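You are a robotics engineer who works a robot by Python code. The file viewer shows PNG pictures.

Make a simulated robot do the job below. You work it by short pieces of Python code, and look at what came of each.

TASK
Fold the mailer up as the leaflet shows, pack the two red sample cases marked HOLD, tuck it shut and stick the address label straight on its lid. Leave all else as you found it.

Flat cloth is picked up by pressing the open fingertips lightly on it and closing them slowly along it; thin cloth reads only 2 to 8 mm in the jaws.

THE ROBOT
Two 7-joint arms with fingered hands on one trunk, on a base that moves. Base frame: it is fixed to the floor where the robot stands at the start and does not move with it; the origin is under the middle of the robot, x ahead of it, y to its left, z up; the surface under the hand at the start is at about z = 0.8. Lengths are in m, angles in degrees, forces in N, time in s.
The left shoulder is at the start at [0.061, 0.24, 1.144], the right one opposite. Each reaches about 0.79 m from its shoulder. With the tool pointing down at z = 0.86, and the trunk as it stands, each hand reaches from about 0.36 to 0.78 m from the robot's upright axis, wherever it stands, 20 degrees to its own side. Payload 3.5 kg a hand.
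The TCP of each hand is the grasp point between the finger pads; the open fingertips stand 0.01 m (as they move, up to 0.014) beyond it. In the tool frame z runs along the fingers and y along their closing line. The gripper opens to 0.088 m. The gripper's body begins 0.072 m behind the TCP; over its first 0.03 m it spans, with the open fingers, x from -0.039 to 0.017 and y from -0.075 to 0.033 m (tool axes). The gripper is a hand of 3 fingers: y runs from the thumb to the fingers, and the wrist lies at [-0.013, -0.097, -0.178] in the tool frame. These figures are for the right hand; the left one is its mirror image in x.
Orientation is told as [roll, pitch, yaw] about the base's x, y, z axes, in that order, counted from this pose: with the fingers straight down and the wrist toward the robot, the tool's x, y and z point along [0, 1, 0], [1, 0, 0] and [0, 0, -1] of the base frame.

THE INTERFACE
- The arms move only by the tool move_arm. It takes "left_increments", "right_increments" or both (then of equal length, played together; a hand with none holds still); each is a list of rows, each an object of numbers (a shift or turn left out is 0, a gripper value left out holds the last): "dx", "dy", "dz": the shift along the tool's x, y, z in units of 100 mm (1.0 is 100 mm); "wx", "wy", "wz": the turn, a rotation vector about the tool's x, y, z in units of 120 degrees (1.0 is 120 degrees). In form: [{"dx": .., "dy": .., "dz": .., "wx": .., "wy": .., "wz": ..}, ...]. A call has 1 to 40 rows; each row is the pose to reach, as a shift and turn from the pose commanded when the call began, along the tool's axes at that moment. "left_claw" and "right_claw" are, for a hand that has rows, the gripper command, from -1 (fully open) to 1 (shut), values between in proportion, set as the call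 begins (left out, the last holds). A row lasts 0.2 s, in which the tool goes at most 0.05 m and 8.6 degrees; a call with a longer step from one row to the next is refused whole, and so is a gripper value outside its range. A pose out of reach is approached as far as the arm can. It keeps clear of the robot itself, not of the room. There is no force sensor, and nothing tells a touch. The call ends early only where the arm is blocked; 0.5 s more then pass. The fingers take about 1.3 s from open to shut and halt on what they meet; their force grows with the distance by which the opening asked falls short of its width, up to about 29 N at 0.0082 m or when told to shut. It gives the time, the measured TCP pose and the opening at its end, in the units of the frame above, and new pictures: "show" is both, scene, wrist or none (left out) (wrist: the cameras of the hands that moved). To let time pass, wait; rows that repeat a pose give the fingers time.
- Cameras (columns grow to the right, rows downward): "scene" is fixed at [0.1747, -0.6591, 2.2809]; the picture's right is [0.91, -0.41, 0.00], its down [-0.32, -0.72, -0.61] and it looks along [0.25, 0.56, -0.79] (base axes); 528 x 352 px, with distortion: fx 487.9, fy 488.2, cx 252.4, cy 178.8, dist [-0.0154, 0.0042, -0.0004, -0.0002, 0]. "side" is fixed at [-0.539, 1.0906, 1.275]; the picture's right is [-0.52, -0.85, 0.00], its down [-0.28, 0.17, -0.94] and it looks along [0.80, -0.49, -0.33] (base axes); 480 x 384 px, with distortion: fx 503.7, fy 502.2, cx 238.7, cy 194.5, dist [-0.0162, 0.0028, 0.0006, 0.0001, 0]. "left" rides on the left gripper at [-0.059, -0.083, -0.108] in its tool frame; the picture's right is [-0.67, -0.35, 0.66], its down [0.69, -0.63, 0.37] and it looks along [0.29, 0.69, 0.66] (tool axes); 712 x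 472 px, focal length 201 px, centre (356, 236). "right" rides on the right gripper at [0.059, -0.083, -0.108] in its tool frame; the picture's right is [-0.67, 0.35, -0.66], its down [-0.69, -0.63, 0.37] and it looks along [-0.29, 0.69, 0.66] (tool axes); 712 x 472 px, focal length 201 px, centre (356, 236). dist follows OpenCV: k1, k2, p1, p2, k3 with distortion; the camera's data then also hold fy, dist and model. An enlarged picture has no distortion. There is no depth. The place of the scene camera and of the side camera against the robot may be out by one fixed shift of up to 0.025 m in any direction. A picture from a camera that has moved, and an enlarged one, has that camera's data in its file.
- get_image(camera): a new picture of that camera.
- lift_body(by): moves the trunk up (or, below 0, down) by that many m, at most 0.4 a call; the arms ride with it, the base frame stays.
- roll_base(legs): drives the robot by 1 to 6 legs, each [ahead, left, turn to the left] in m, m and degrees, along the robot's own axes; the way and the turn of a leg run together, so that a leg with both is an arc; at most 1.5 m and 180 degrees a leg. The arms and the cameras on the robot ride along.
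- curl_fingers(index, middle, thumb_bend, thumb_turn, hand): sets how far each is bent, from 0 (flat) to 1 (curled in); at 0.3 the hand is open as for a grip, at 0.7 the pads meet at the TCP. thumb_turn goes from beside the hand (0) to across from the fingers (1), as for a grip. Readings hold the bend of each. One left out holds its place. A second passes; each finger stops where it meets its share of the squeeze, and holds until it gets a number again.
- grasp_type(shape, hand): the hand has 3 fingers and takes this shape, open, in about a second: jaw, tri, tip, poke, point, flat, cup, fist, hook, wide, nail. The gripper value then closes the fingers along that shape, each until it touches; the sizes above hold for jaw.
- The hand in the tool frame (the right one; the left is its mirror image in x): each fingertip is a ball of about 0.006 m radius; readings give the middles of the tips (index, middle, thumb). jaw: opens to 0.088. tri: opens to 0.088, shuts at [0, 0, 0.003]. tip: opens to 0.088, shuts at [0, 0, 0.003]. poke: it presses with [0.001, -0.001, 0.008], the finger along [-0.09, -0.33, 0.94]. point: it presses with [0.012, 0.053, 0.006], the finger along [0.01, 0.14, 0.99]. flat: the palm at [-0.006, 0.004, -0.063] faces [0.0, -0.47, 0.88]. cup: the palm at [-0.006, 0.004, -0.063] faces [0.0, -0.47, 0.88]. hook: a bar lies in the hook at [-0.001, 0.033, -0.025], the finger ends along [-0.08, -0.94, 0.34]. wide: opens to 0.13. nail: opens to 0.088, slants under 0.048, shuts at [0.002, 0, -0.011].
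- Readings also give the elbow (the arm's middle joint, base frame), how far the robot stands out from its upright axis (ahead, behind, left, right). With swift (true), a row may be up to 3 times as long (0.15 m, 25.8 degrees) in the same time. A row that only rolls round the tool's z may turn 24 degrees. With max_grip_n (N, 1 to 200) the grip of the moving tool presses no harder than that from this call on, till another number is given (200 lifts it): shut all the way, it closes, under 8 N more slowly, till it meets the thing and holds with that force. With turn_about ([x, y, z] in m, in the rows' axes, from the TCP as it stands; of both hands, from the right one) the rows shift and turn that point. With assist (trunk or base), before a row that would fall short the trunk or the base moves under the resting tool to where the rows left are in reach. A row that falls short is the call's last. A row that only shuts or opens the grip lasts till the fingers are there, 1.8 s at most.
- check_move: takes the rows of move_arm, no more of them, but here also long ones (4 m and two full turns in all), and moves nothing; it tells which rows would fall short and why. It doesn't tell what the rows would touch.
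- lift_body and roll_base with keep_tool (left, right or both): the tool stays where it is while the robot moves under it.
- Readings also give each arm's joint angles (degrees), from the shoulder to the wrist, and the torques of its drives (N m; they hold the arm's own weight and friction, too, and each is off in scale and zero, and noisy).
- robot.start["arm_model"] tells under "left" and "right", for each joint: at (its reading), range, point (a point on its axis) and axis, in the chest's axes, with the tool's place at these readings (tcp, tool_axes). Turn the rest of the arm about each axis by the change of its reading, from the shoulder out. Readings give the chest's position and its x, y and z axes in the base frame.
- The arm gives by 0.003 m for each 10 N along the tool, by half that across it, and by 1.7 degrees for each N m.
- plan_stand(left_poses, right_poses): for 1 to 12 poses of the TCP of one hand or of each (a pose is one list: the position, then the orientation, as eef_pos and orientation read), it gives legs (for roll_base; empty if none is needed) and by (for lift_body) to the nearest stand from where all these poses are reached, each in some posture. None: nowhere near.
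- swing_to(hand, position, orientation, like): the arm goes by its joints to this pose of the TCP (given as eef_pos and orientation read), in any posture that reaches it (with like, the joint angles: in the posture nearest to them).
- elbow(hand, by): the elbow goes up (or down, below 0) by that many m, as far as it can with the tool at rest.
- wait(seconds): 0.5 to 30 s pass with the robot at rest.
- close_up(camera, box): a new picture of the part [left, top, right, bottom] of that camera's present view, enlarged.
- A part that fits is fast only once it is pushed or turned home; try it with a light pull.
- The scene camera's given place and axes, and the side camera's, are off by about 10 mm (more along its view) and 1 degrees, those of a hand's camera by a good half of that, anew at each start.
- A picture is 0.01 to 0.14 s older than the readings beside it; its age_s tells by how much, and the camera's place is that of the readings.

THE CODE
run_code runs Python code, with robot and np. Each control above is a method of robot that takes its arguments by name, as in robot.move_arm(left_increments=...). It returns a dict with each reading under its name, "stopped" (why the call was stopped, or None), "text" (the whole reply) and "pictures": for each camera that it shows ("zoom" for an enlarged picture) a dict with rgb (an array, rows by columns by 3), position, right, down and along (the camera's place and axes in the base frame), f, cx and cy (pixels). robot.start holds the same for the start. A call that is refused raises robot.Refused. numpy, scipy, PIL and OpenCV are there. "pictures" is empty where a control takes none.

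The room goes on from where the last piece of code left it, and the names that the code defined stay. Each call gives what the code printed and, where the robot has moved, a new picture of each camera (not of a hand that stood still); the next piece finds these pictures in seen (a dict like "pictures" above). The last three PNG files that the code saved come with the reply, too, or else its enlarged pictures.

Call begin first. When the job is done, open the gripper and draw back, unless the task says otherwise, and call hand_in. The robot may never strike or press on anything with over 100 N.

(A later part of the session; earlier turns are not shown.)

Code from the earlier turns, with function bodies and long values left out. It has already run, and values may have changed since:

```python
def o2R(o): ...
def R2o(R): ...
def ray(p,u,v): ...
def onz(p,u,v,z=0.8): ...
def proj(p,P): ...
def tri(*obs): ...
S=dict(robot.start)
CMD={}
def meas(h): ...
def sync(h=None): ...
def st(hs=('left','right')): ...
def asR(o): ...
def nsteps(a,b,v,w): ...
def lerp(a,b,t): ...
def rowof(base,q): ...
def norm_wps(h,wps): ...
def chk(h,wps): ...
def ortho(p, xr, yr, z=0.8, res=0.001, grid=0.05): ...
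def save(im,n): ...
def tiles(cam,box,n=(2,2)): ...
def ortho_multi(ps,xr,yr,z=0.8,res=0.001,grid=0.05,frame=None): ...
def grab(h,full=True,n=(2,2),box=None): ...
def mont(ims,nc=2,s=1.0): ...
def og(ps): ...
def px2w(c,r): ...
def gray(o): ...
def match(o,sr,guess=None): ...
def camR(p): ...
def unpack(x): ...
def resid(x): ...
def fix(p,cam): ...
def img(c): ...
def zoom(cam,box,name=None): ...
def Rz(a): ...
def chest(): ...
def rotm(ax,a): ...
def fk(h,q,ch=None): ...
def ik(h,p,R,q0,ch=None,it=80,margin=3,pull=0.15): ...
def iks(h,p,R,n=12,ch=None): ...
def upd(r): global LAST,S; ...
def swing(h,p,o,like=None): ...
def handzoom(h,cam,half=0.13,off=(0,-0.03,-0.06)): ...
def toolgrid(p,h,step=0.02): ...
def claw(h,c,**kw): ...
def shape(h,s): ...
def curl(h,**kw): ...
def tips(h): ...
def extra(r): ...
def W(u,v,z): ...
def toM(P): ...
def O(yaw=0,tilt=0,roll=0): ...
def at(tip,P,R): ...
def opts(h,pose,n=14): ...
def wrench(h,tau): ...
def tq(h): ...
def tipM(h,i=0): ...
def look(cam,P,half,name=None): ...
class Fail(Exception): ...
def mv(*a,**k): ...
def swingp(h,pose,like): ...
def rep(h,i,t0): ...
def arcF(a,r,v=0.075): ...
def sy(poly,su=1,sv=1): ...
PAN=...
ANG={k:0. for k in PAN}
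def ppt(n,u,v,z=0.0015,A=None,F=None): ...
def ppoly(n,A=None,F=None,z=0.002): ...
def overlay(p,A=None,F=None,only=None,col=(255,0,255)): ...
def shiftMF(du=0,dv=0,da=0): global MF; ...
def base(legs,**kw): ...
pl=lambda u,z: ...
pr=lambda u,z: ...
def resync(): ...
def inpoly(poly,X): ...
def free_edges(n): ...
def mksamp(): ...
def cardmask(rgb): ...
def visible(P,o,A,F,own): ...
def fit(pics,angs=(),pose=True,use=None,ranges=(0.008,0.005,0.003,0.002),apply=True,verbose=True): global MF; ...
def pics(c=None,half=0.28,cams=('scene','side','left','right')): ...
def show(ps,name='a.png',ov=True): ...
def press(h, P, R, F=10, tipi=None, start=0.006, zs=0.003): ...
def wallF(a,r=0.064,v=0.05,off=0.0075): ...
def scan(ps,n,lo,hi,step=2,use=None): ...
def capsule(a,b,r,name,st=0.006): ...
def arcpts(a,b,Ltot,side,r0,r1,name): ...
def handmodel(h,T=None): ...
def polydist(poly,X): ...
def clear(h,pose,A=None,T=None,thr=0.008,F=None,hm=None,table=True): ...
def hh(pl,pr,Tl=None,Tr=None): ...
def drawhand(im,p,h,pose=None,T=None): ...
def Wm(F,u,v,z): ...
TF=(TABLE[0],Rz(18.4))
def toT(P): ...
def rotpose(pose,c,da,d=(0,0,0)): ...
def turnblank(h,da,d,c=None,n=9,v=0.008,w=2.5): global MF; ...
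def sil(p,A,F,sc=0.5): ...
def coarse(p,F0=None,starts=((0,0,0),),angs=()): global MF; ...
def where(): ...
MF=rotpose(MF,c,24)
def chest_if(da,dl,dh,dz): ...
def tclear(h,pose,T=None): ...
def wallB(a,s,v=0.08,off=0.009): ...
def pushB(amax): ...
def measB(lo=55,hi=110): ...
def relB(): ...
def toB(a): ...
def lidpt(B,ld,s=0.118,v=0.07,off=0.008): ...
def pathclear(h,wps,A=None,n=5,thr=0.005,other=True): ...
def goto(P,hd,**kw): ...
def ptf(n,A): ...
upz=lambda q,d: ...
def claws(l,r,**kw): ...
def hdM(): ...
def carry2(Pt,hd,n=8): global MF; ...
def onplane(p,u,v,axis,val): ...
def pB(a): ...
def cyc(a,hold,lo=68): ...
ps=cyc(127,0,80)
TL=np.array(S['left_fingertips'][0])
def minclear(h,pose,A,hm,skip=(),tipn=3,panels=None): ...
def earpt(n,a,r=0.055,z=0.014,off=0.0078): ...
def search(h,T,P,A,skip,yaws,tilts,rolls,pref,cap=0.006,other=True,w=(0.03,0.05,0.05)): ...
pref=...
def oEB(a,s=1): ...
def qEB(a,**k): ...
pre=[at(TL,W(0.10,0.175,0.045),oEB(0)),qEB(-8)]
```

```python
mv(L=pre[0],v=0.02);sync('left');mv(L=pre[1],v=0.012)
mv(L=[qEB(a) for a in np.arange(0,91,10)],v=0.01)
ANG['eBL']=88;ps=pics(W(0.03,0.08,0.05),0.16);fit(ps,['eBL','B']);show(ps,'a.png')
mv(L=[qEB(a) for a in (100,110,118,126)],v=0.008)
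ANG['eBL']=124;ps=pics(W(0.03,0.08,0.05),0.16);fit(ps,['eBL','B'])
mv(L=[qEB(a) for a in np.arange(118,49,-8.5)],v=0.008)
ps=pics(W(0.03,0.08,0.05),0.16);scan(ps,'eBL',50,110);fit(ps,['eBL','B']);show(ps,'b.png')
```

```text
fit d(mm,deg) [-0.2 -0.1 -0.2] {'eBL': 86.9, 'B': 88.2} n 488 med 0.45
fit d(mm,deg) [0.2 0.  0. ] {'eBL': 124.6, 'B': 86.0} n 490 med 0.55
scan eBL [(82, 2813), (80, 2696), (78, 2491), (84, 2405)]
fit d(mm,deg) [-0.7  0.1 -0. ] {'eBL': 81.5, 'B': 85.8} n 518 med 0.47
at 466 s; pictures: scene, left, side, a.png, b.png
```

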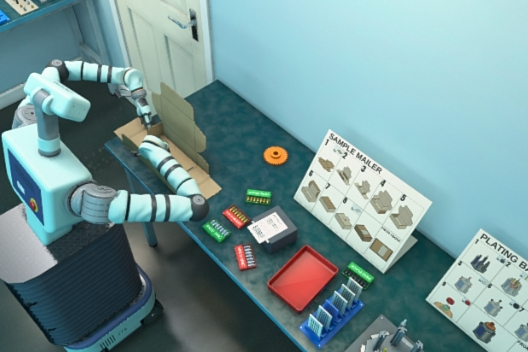

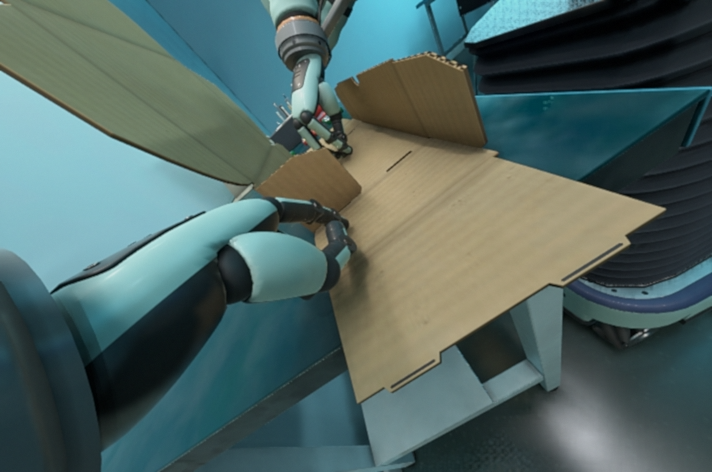

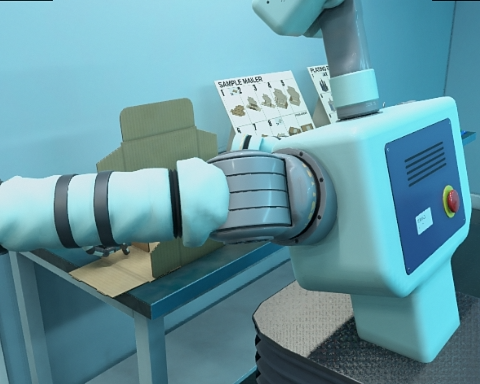

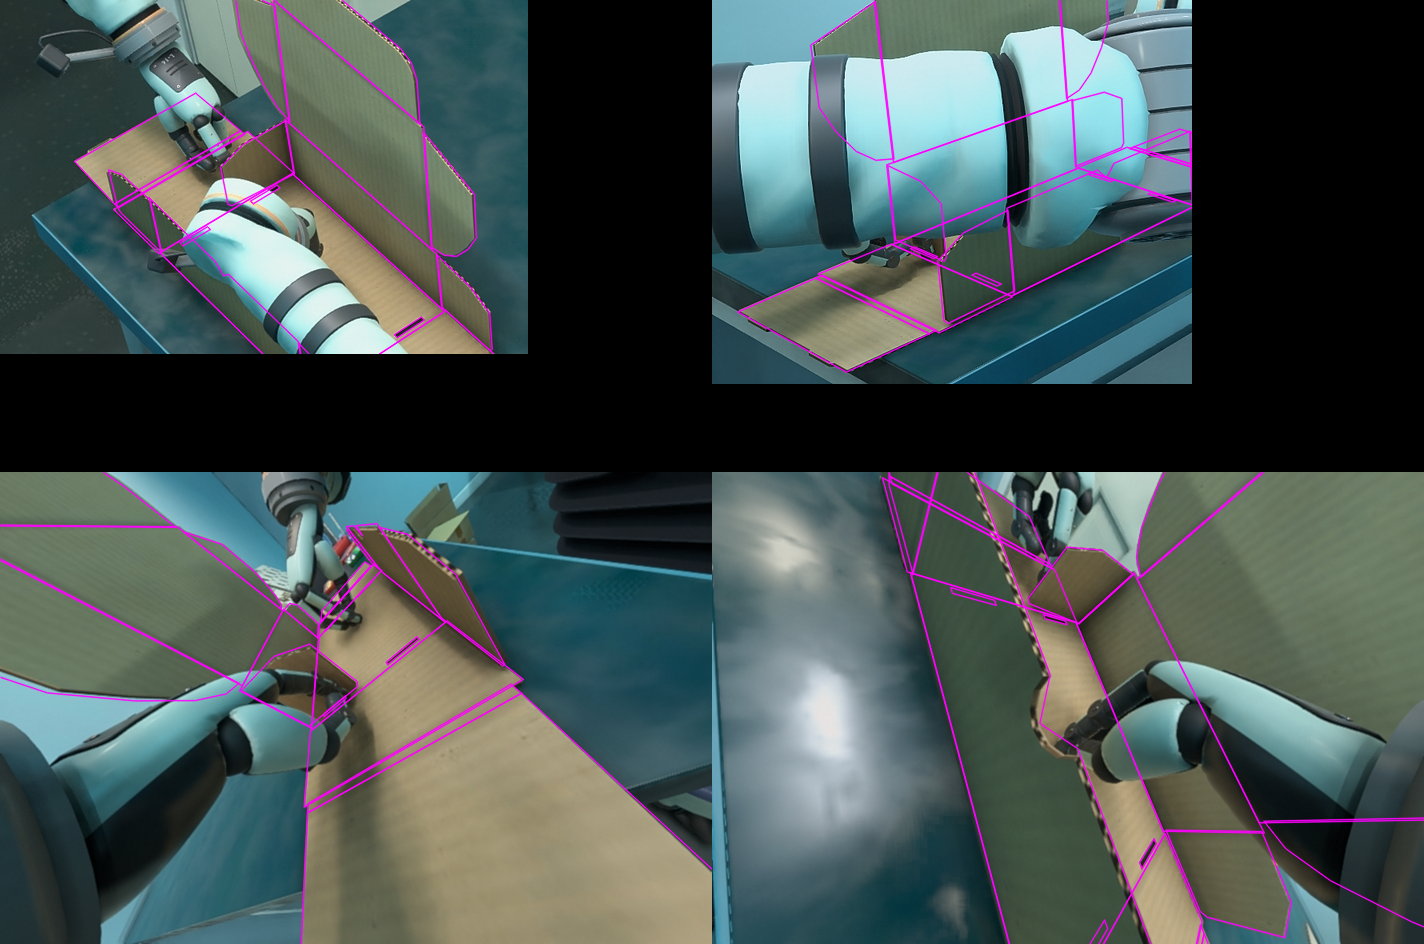

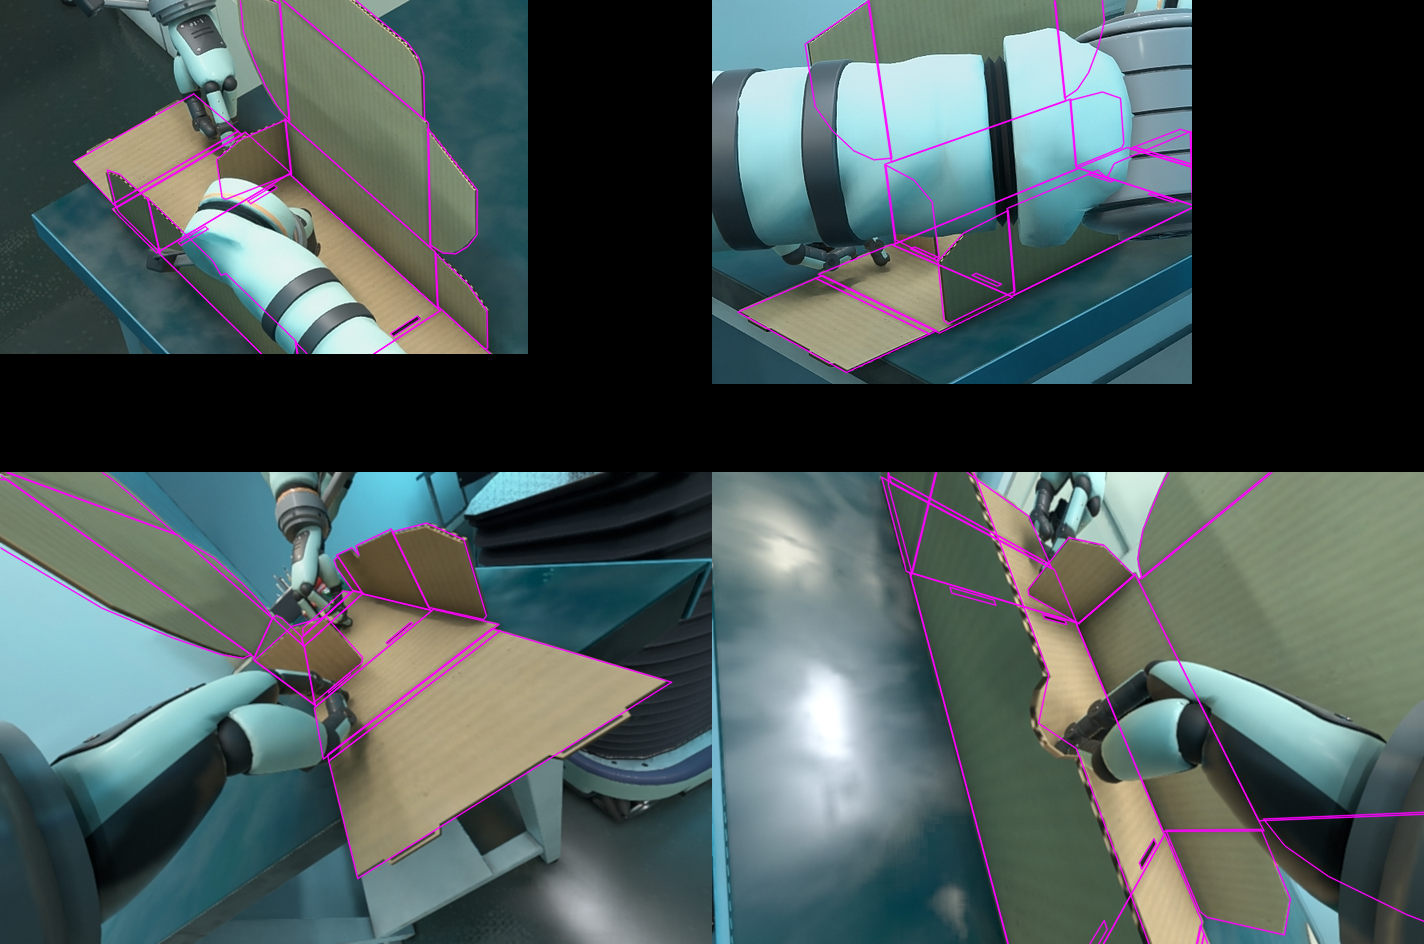

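```python
def oEF(a,s=1): return O(s*np.interp(a,[0,45,90,140],[-62,-72,-88,-100]),10,s*np.interp(a,[0,45,90,140],[18,12,3,-4]))
def zE(a): return np.interp(a,[60,128],[0.024,0.011])
def qEF(a,z=None): return at(TL,earpt('eFL',a,z=zE(a) if z is None else z),oEF(a))
for a in (0,45,70,90,115,130):
    print(a,[c for c in clear('left',qEF(a),{**ANG,'eFL':a},table=False)],tclear('left',qEF(a)),hh(qEF(a),meas('right')))
pre=[at(TL,W(0.02,0.21,0.035),O(-80,10,0)),at(TL,W(-0.06,0.21,0.035),oEF(20)),at(TL,W(-0.095,0.205,0.03),oEF(0)),qEF(-10)]
pathclear('left',pre);chk('left',pre+[qEF(a) for a in (20,45,70,90,115,130)])
```

```text
0 ['index-eFL 1', 'indextip-eFL 0'] ('indextip', 17) (168, 'index', 'palm')
45 ['index-eFL 1', 'indextip-eFL 2'] ('indextip', 17) (142, 'index', 'index')
70 ['index-eFL 1', 'indextip-eFL 2'] ('indextip', 14) (121, 'index', 'index')
90 ['index-eFL 0', 'indextip-eFL 2', 'indextip-oL 8'] ('indextip', 11) (102, 'index', 'index')
115 ['indextip-base 3', 'index-eFL 0', 'indextip-eFL 2', 'palm-eBL 6', 'middle-eBL -5'] ('indextip', 6) (80, 'index', 'index')
130 ['index-base 5', 'indextip-base 0', 'index-eFL 0', 'indextip-eFL 1', 'palm-eBL -5', 'middle-eBL -3'] ('indextip', 3) (69, 'index', 'index')
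 seg 0 [] (146, 'index', 'index')
 seg 1 [] (187, 'index', 'index')
 seg 2 [] (199, 'index', 'palm')
 seg 3 [] (166, 'index', 'cam')
left hand would fall short: row 3, 4 (row 3: joint 4, 7 at its end (1 is at the shoulder); short by 0.039 m and 6.0 degrees; another posture of the arm reaches the last pose; with assist the robot looks for a place from which the rows are in reach)
left fingertips at the last pose, as now bent (base frame): [[0.33, 0.719, 0.81], [0.338, 0.787, 0.846], [0.322, 0.747, 0.828]]
at 466 s; pictures: scene, side
```

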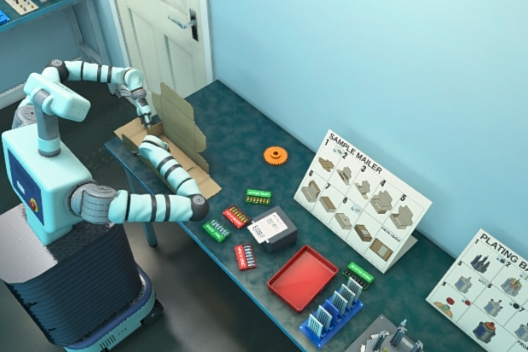

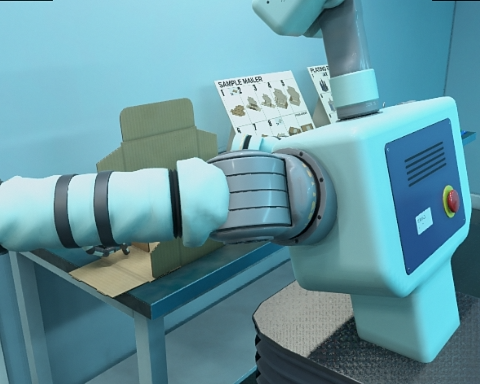

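```python
TL=np.array(S['left_fingertips'][0]);print(TL)
def oEF(a,s=1): return O(s*np.interp(a,[0,45,90,140],[-84,-84,-84,-85]),10,s*np.interp(a,[0,45,90,140],[22,14,5,3]))
def zE(a): return np.interp(a,[60,128],[0.025,0.012])
for a in (0,45,70,90,115,130):
    print(a,[c for c in clear('left',qEF(a),{**ANG,'eFL':a},table=False)],tclear('left',qEF(a)),hh(qEF(a),meas('right')))
pre=[at(TL,W(0.02,0.21,0.035),O(-84,10,0)),at(TL,W(-0.06,0.205,0.035),oEF(20)),at(TL,W(-0.092,0.2,0.03),oEF(0)),qEF(-9)]
pathclear('left',pre);chk('left',pre+[qEF(a) for a in (20,45,70,90,115,130)])
```

```text
[-0.0114  0.0519  0.0007]
0 ['index-eFL 3', 'indextip-eFL 1'] ('indextip', 19) (168, 'index', 'palm')
45 ['index-eFL 1', 'indextip-eFL 1'] ('indextip', 19) (141, 'index', 'index')
70 ['index-eFL -0', 'indextip-eFL 1'] ('indextip', 17) (119, 'index', 'index')
90 ['index-eFL -1', 'indextip-eFL 0'] ('indextip', 13) (100, 'index', 'index')
115 ['indextip-base 5', 'index-eFL -2', 'indextip-eFL -0', 'middle-eBL 5'] ('indextip', 8) (79, 'index', 'index')
130 ['indextip-base 3', 'index-eFL -2', 'indextip-eFL -0'] ('indextip', 6) (69, 'index', 'index')
 seg 0 [] (145, 'index', 'index')
 seg 1 [] (185, 'index', 'index')
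 seg 2 [] (193, 'index', 'palm')
 seg 3 [] (167, 'index', 'cam')
every row is in reach
left fingertips at the last pose, as now bent (base frame): [[0.329, 0.717, 0.813], [0.317, 0.784, 0.851], [0.312, 0.742, 0.831]]
at 466 s; pictures: scene, side
```

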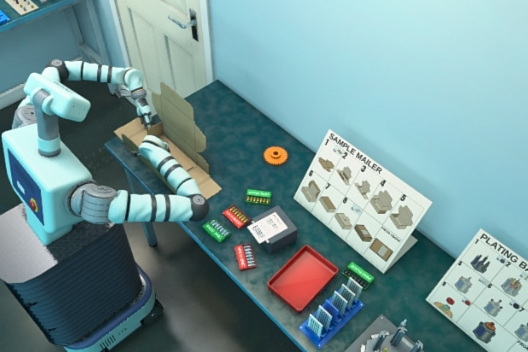

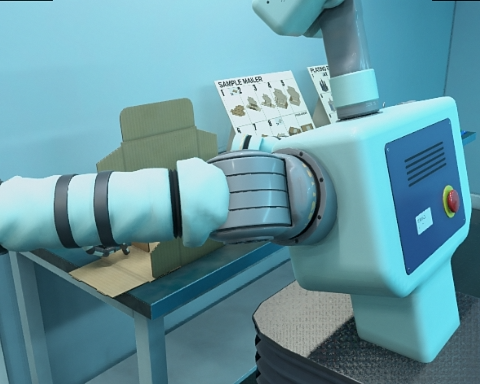

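```python
mv(L=pre[:3],v=0.02);sync('left');mv(L=pre[3],v=0.012)
mv(L=[qEF(a) for a in np.arange(0,127,9)],v=0.009)
ANG['eFL']=124;ps=pics(W(-0.03,0.08,0.05),0.16);fit(ps,['eFL','F','eBL'])
mv(L=[qEF(a,0.012) for a in np.arange(118,49,-8.5)],v=0.008)
ps=pics(W(-0.03,0.08,0.05),0.16);scan(ps,'eFL',50,110);fit(ps,['eFL','F','eBL','B']);show(ps,'b.png')
```

```text
fit d(mm,deg) [-0.1  0.2 -0. ] {'eFL': 126.1, 'F': 93.6, 'eBL': 80.0} n 356 med 0.39
scan eFL [(80, 2003), (82, 1929), (78, 1686), (86, 1651)]
fit d(mm,deg) [-0.  -0.3  0.1] {'eFL': 81.0, 'F': 91.1, 'eBL': 80.6, 'B': 85.8} n 382 med 0.43
at 478 s; pictures: scene, left, side, b.png
```

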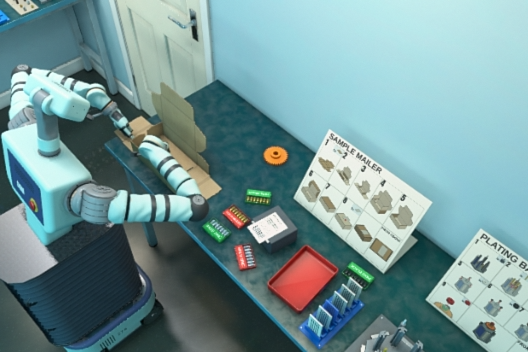

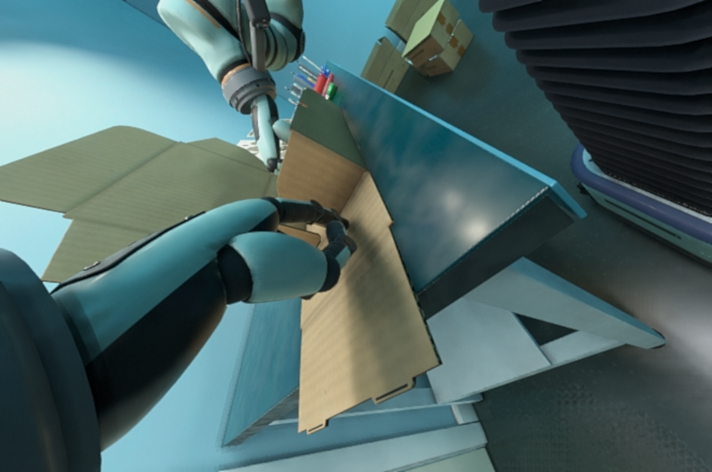

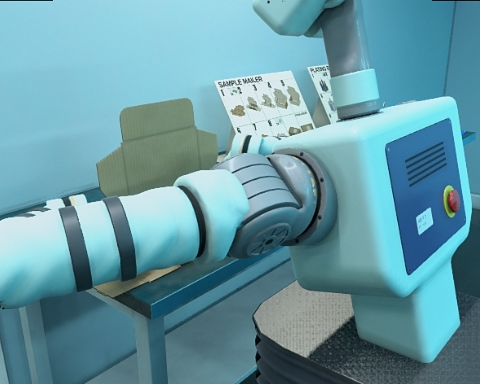

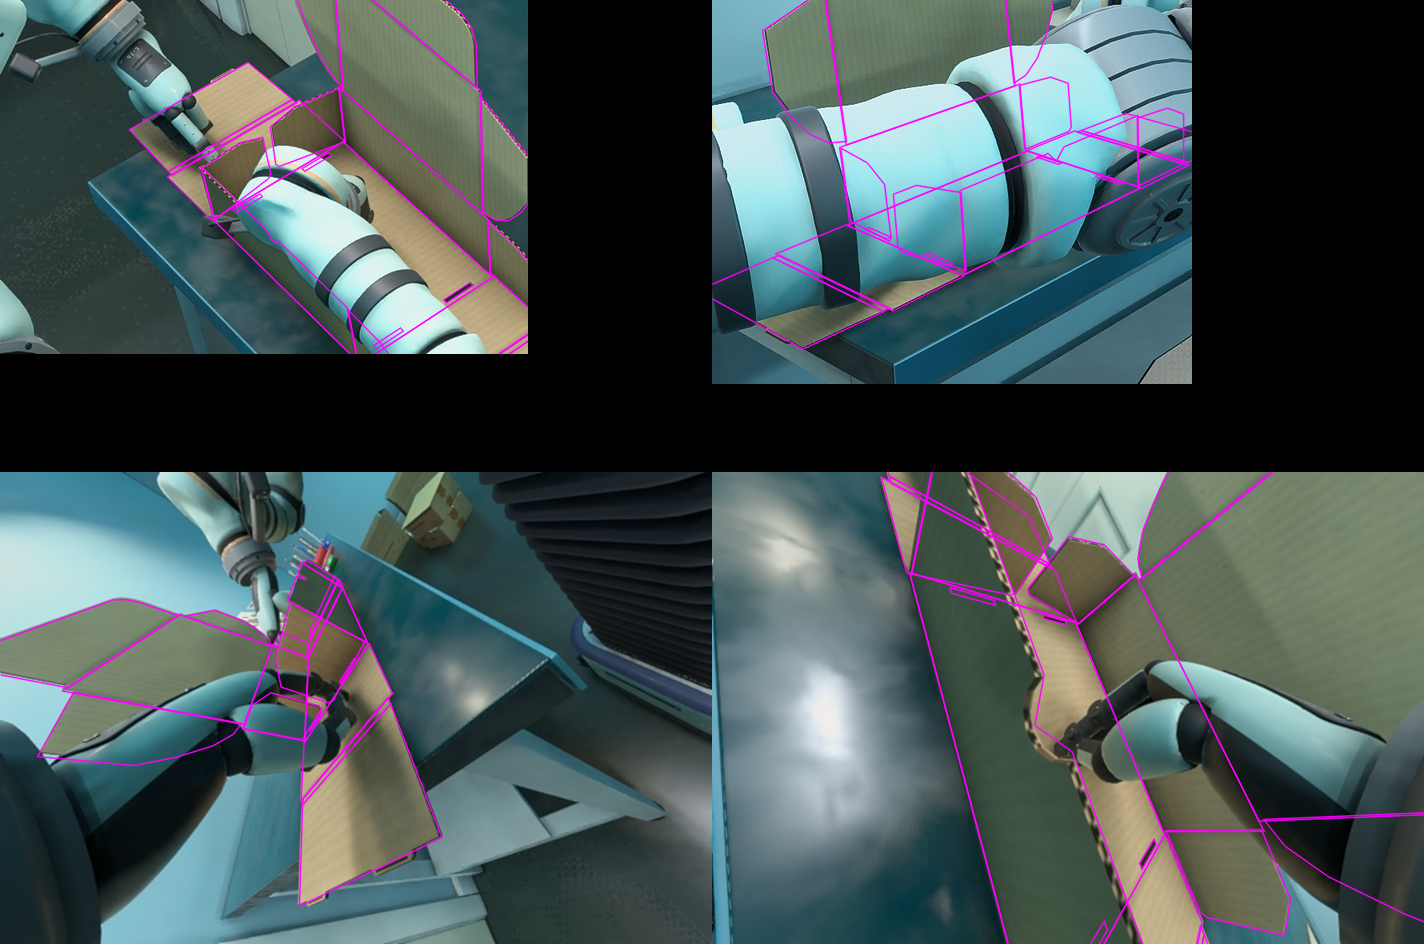

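```python
mv(L=[at(TL,W(-0.025,0.19,0.04),O(-84,10,5)),at(TL,W(-0.02,0.19,0.12),O(-75,5,0))],v=0.02)
p,R=CMD['right'];wp=[(p+[0,0,0.03],R),(W(-0.012,-0.02,0.11),O(40)),(W(-0.01,-0.22,0.12),O(75,5))]
pathclear('right',wp);chk('right',wp);mv(R=wp)
shape('right','point');TR=np.array(S['right_fingertips'][0]);print(S['right_fingertips'])
shape('left','jaw');claw('left',1)
goto(Wm(TF,-0.335,-0.255,0),18.4,keep_tool='both');sync();st()
wp=[(W(-0.012,0.02,0.11),O(-38))];pathclear('left',wp);chk('left',wp+[(W(-0.012,0.01,0.012),O(-35))])
print(toM(S['right_elbow']),toM(S['left_elbow']))
```

```text
seg 0 ['index-base', 'indextip-base', 'middle-base', 'middletip-TABLE', 'middletip-base', 'thumbtip-base'] (161, 'index', 'palm')
 seg 1 [] (161, 'index', 'palm')
 seg 2 [] (209, 'index', 'index')
every row is in reach
right fingertips at the last pose, as now bent (base frame): [[0.44, 0.431, 0.918], [0.454, 0.435, 0.918], [0.445, 0.437, 0.92]]
[[0.011, 0.0504, 0.0024], [-0.0077, -0.0062, -0.0428], [0.0158, 0.028, -0.0226]]
[[0.004559475907780728, -0.04403079747122444, 0]]
robot [-0.0581, 0.4782, 18.6] in M [-0.4711 -0.0218  0.    ]
left p [0.2861 0.872  0.916 ] o [-0.1, -5.0, -56.3] w 0.0 err(mm) [0. 0. 0.] rot [0. 0. 0.] q [58.7, 100.8, -39.7, 118.4, -66.0, 63.3, 114.4]
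right p [0.4462 0.4375 0.9193] o [0.1, -5.4, 93.8] w 0.0 err(mm) [0. 0. 0.] rot [0. 0. 0.] q [52.9, 77.9, -20.3, 119.3, 131.2, -80.3, -3.0]
 seg 0 [] (154, 'index', 'index')
left hand would fall short: row 1, 2 (row 1: joint 5, 7 at its end (1 is at the shoulder); short by 0.027 m and 4.0 degrees; another posture of the arm reaches the last pose; with assist the robot looks for a place from which the rows are in reach)
left fingertips at the last pose, as now bent (base frame): [[0.361, 0.651, 0.811], [0.372, 0.662, 0.809], [0.372, 0.654, 0.813]]
[-0.2252 -0.5245  0.2081] [-0.2826  0.5048  0.3054]
at 491 s; pictures: scene, right, left, side
```

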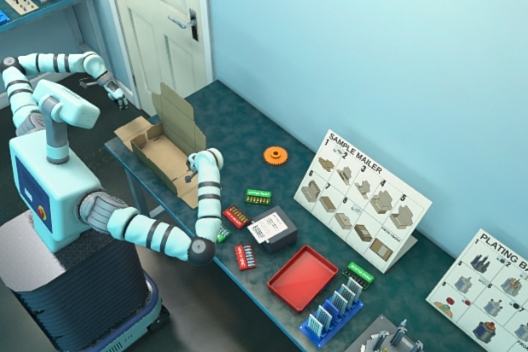

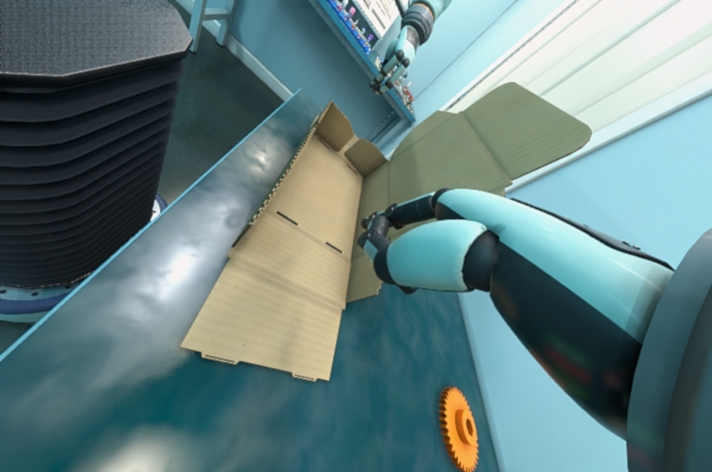

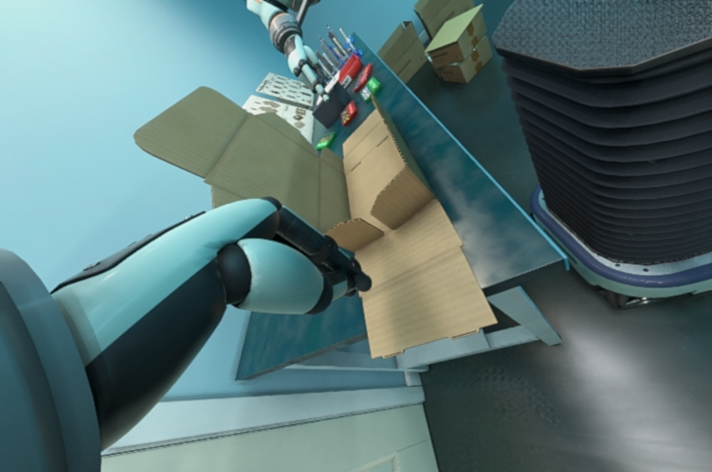

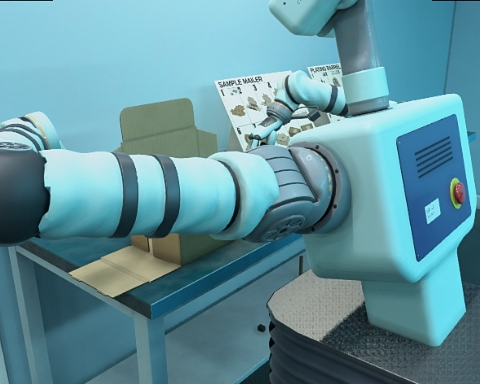

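```python
wp=[(W(-0.012,0.02,0.11),O(-68))];pathclear('left',wp);hq=(W(-0.012,0.01,0.012),O(-68));chk('left',wp+[hq]);print(clear('left',hq))
def qR(n,a,z=None): return at(TR,earpt(n,a,z=zE(a) if z is None else z),(oEB if n[1]=='B' else oEF)(a,-1))
for a in (0,45,90,126):
    print(a,clear('right',qR('eBR',a),{**ANG,'eBR':a},table=False),hh(hq,qR('eBR',a)))
pre=[at(TR,W(0.06,-0.225,0.06),O(90,10,10)),at(TR,W(0.10,-0.2,0.04),oEB(0,-1)),qR('eBR',-10)]
pathclear('right',pre);chk('right',pre+[qR('eBR',a) for a in (20,45,70,90,115,126)])
q=S['right_joint angles']
for p_,R_ in pre+[qR('eBR',a) for a in (45,90,126)]:
    q,e,m,pts=ik('right',p_,R_,q);print(np.round(q),toM(pts[3]),toM(pts[5]))
```

```text
seg 0 [] (149, 'index', 'index')
every row is in reach
left fingertips at the last pose, as now bent (base frame): [[0.36, 0.655, 0.811], [0.376, 0.658, 0.809], [0.371, 0.652, 0.813]]
['index-base 3', 'indextip-base 1', 'middle-base 2', 'middletip-base -0', 'thumbtip-base 4', 'middletip-table 3']
0 ['index-eBR -1', 'indextip-eBR -1'] (157, 'middle', 'index')
45 ['index-eBR -0', 'indextip-eBR 1'] (133, 'middle', 'index')
90 ['index-eBR 0', 'indextip-eBR 2'] (93, 'middle', 'index')
126 ['indextip-base 4', 'index-eBR 1', 'indextip-eBR 2'] (62, 'middle', 'index')
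 seg 0 [] (386, 'middle', 'index')
 seg 1 [] (429, 'middle', 'index')
 seg 2 [] (397, 'middle', 'index')
every row is in reach
right fingertips at the last pose, as now bent (base frame): [[0.433, 0.573, 0.811], [0.453, 0.511, 0.853], [0.43, 0.546, 0.832]]
[  59.   57.  -22.   77.  150. -116.  -22.] [-0.1585 -0.4641  0.1426] [ 0.1145 -0.4     0.205 ]
[  79.   39.  -31.   37.  159. -143.  -23.] [-0.0803 -0.3616  0.1718] [ 0.2069 -0.3572  0.1759]
[  76.   37.  -30.   45.  153. -135.  -23.] [-0.086  -0.3584  0.1501] [ 0.1987 -0.3215  0.1609]
[  57.   49.  -24.   83.  141. -111.  -19.] [-0.1518 -0.4358  0.1079] [ 0.1077 -0.3284  0.168 ]
[ 46.  52. -21. 108. 118. -87. -11.] [-0.1978 -0.4644  0.0867] [ 0.0215 -0.2983  0.1695]
[ 47.  52. -27. 115. 101. -75.  -2.] [-0.1945 -0.462   0.0871] [-0.0059 -0.2599  0.1649]
at 491 s; pictures: scene, side
```

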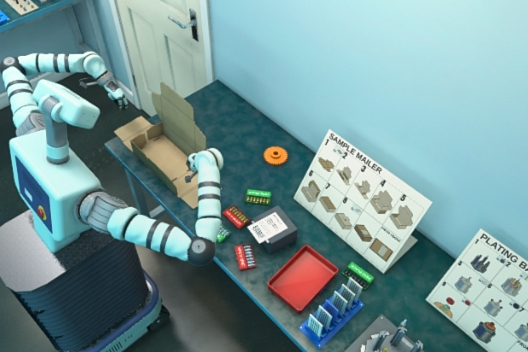

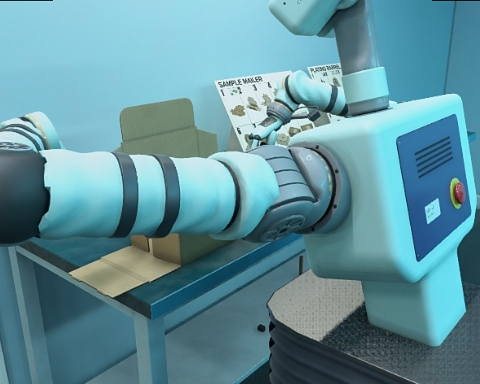

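```python
mv(L=wp);press('left',(-0.012,0.01),O(-68),15)
mv(R=pre[:2],v=0.02);sync('right');TR=np.array(S['right_fingertips'][0]);mv(R=qR('eBR',-10),v=0.012);print(toM(S['right_elbow']))
mv(R=[qR('eBR',a) for a in np.arange(0,127,9)],v=0.009);print(toM(S['right_elbow']))
ANG['eBR']=124;ps=pics(W(0.03,-0.08,0.05),0.16);fit(ps,['eBR','B'])
mv(R=[qR('eBR',a,0.012) for a in np.arange(118,49,-8.5)],v=0.008)
ps=pics(W(0.03,-0.08,0.05),0.16);scan(ps,'eBR',50,110);fit(ps,['eBR','B','lid']);show(ps,'b.png')
```

```text
press left tips z [0.0099 0.0098 0.0125] F [-2.5  2.5 -8.3]
[-0.0876 -0.3708  0.168 ]
[-0.1952 -0.4595  0.0876]
fit d(mm,deg) [ 0.1 -1.4  0.1] {'eBR': 133.3, 'B': 89.3} n 342 med 0.72
scan eBR [(92, 2316), (90, 2252), (88, 1938), (94, 1802)]
fit d(mm,deg) [-0.4 -0.4 -0.3] {'eBR': 92.0, 'B': 88.7, 'lid': -1.8} n 391 med 0.8
at 509 s; pictures: scene, right, left, side, b.png
```

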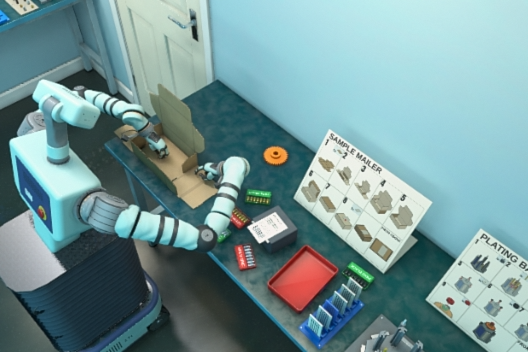

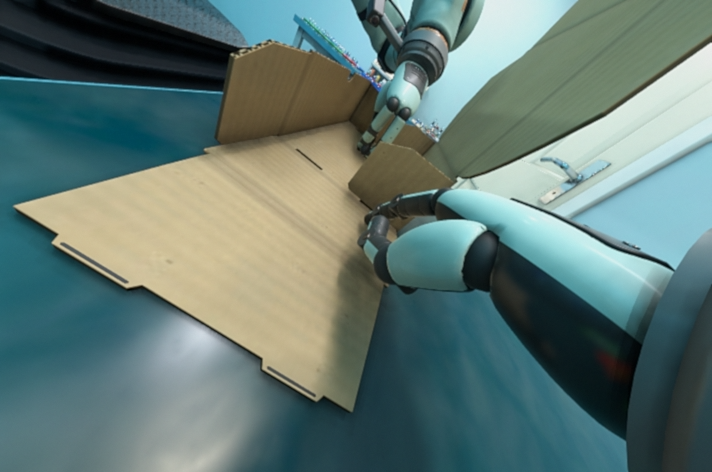

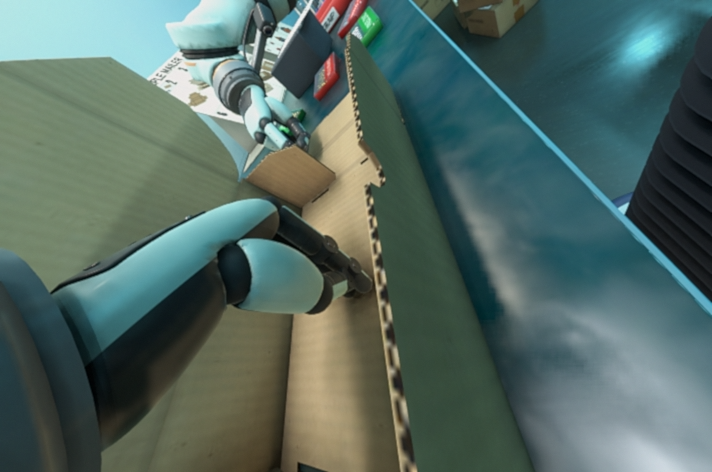

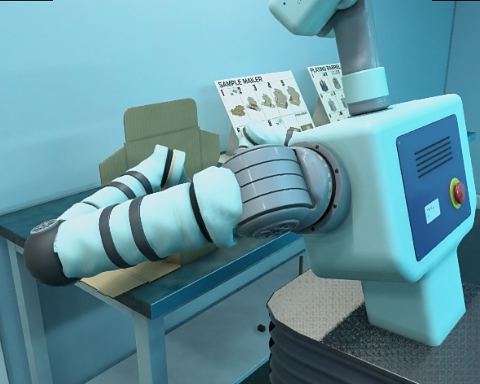

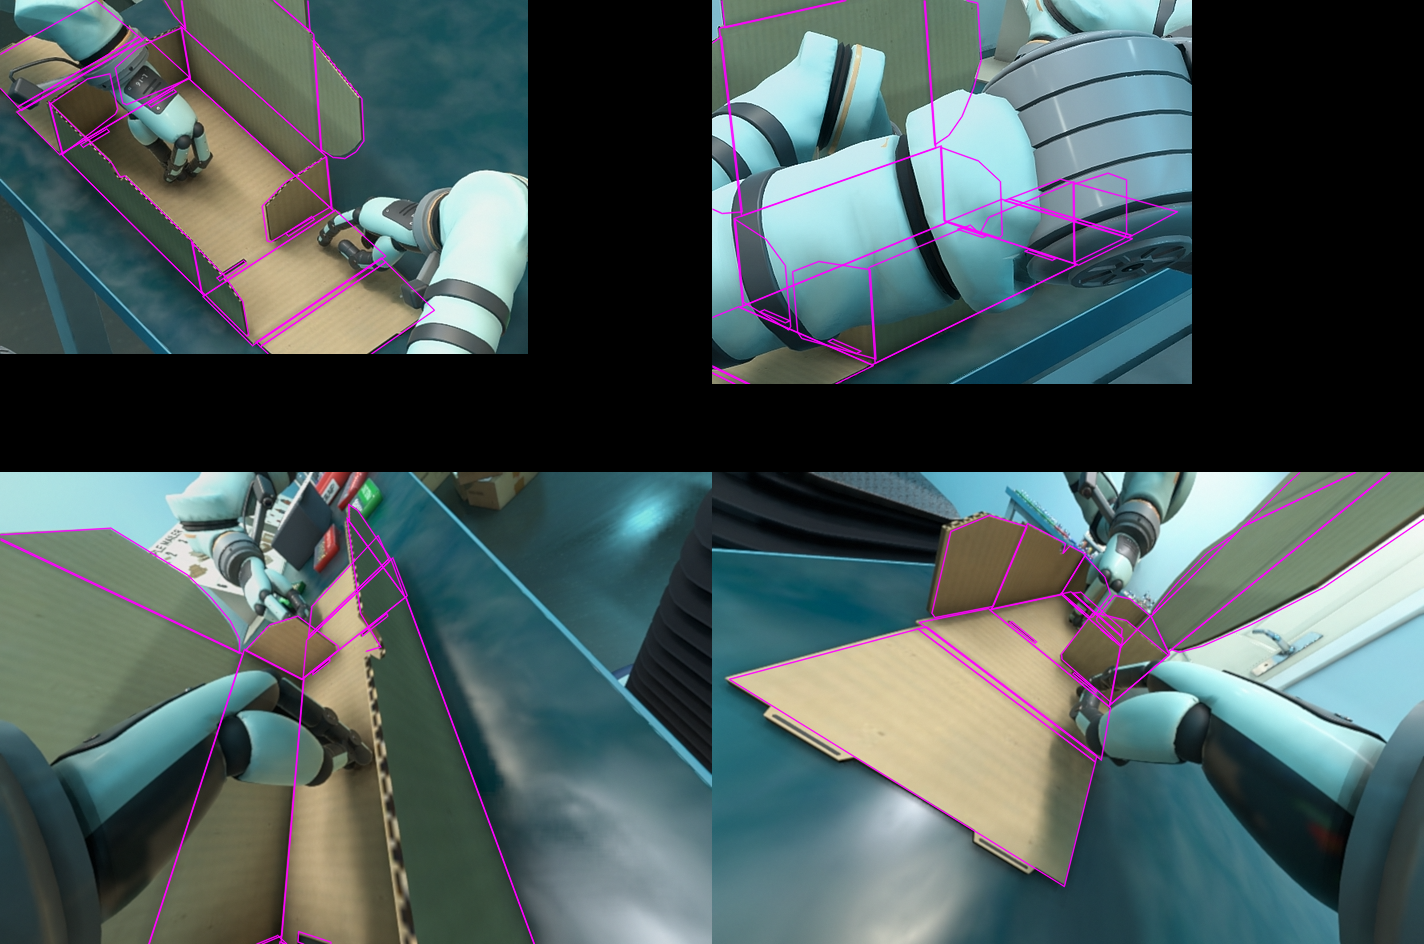

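```python
TR=np.array(S['right_fingertips'][0]);print(TR)
pre=[at(TR,W(0.02,-0.21,0.035),O(84,10,0)),at(TR,W(-0.06,-0.205,0.035),oEF(20,-1)),at(TR,W(-0.092,-0.2,0.03),oEF(0,-1)),qR('eFR',-9)]
pathclear('right',pre)
for a in (90,110,124): print(a,clear('right',qR('eFR',a),{**ANG,'eFR':a},table=False),hh(meas('left'),qR('eFR',a)))
r=chk('right',pre+[qR('eFR',a) for a in (20,45,70,90,124)])
if 'every row' in r['text']:
    mv(R=pre[:3],v=0.02);print(toM(S['right_elbow']));sync('right');mv(R=pre[3],v=0.012)
    mv(R=[qR('eFR',a) for a in np.linspace(0,123,15)],v=0.009)
    ANG['eFR']=124;ps=pics(W(-0.03,-0.08,0.05),0.16);fit(ps,['eFR','F'])
    mv(R=[qR('eFR',a,0.012) for a in np.arange(118,49,-8.5)],v=0.008)
    ps=pics(W(-0.03,-0.08,0.05),0.16);scan(ps,'eFR',50,110);fit(ps,['eFR','F','eBR']);show(ps,'b.png')
```

```text
[0.0119 0.053  0.0007]
 seg 0 [] (137, 'middle', 'index')
 seg 1 [] (177, 'index', 'index')
 seg 2 [] (182, 'index', 'index')
 seg 3 [] (156, 'index', 'index')
90 ['index-eFR -1', 'indextip-eFR 0'] (91, 'index', 'index')
110 ['indextip-base 6', 'index-eFR -1', 'indextip-eFR 0'] (73, 'index', 'index')
124 ['indextip-base 4', 'index-eFR -1', 'indextip-eFR -0', 'middle-eBR 6'] (62, 'index', 'index')
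every row is in reach
right fingertips at the last pose, as now bent (base frame): [[0.387, 0.559, 0.812], [0.418, 0.497, 0.851], [0.39, 0.528, 0.83]]
[-0.386  -0.5305  0.1061]
fit d(mm,deg) [0.7 1.9 0.2] {'eFR': 129.5, 'F': 93.0} n 357 med 0.51
scan eFR [(84, 2443), (86, 2204), (82, 2140), (88, 1868)]
fit d(mm,deg) [-0.1 -0.8  0. ] {'eFR': 84.7, 'F': 91.7, 'eBR': 90.8} n 426 med 0.57
at 520 s; pictures: scene, right, side, b.png
```

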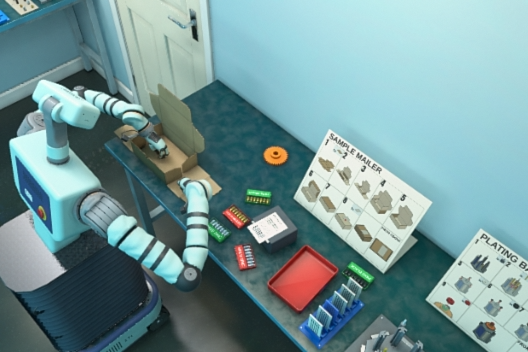

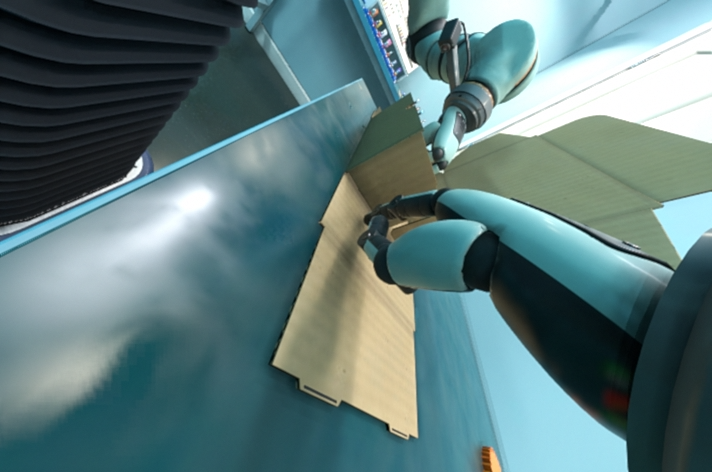

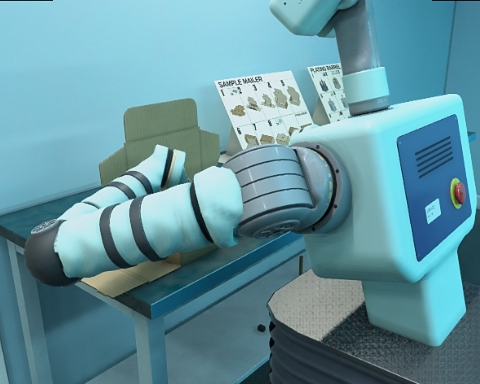

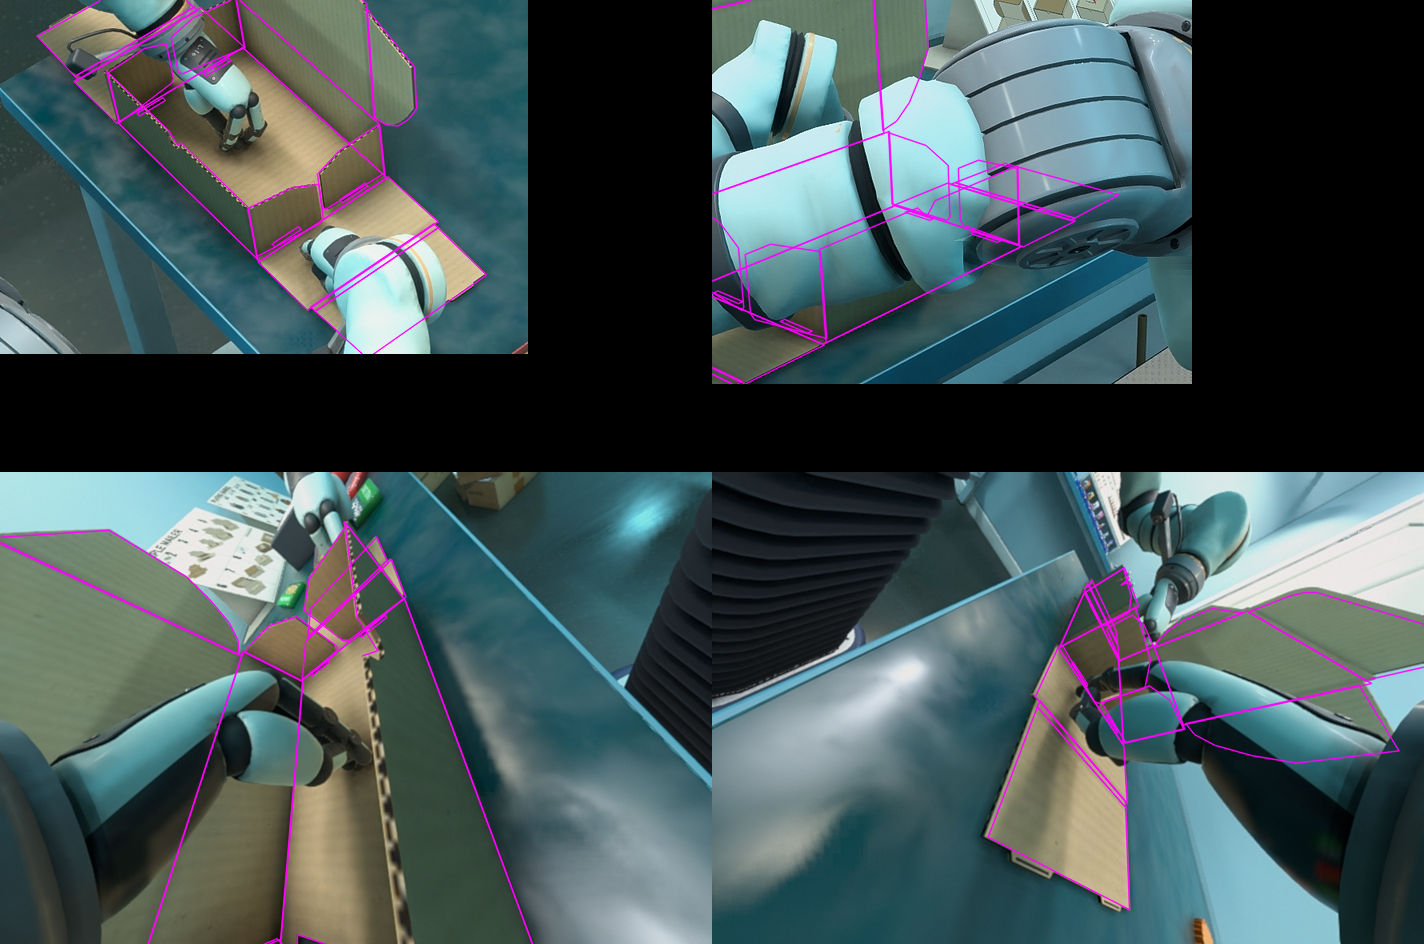

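```python
look('right',W(-0.04,-0.267,0.002),0.02,'a.png')
mv(R=[at(TR,W(-0.025,-0.19,0.04),O(84,10,-5)),at(TR,W(-0.02,-0.19,0.125),O(75,5,0))],v=0.02)
p,R=CMD['left'];wp=[(p+[0,0,0.03],R),(W(-0.012,0.02,0.11),O(-68)),(W(-0.01,0.26,0.11),O(-85,15))]
pathclear('left',wp);mv(L=wp)
shape('right','jaw');claw('right',1);shape('left','wide');claw('left',-1)
wp=[(W(-0.005,-0.035,0.11),O(65))];pathclear('right',wp);mv(R=wp)
ps=pics(W(0,0,0.05),0.2);fit(ps,['F','B','lid','eFL','eBL','eFR','eBR']);show(ps,'b.png');st()
```

```text
seg 0 ['indextip-base', 'middle-base', 'middletip-base'] (159, 'palm', 'index')
 seg 1 [] (159, 'palm', 'index')
 seg 2 [] (215, 'index', 'index')
 seg 0 [] (190, 'indextip', 'index')
fit d(mm,deg) [-0.2  0.3 -0.1] {'F': 91.0, 'B': 88.5, 'lid': -1.4, 'eFL': 86.2, 'eBL': 79.9, 'eFR': 83.9, 'eBR': 87.5} n 621 med 0.76
left p [0.2891 0.8911 0.9103] o [0.2, -15.1, -66.5] w 0.13 err(mm) [-0.7 -0.2  0.3] rot [-0.  -0.2 -0. ] q [34.5, 83.9, -8.5, 107.2, -73.5, 84.5, 95.1]
right p [0.3839 0.6167 0.9082] o [0.4, 0.7, 84.1] w 0.0002 err(mm) [-4.7  3.5 -1.8] rot [-0.7  0.5  0.5] q [83.1, 49.0, -48.2, 119.9, 102.2, -87.4, 45.3]
at 534 s; pictures: scene, right, left, side, a.png, b.png
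```

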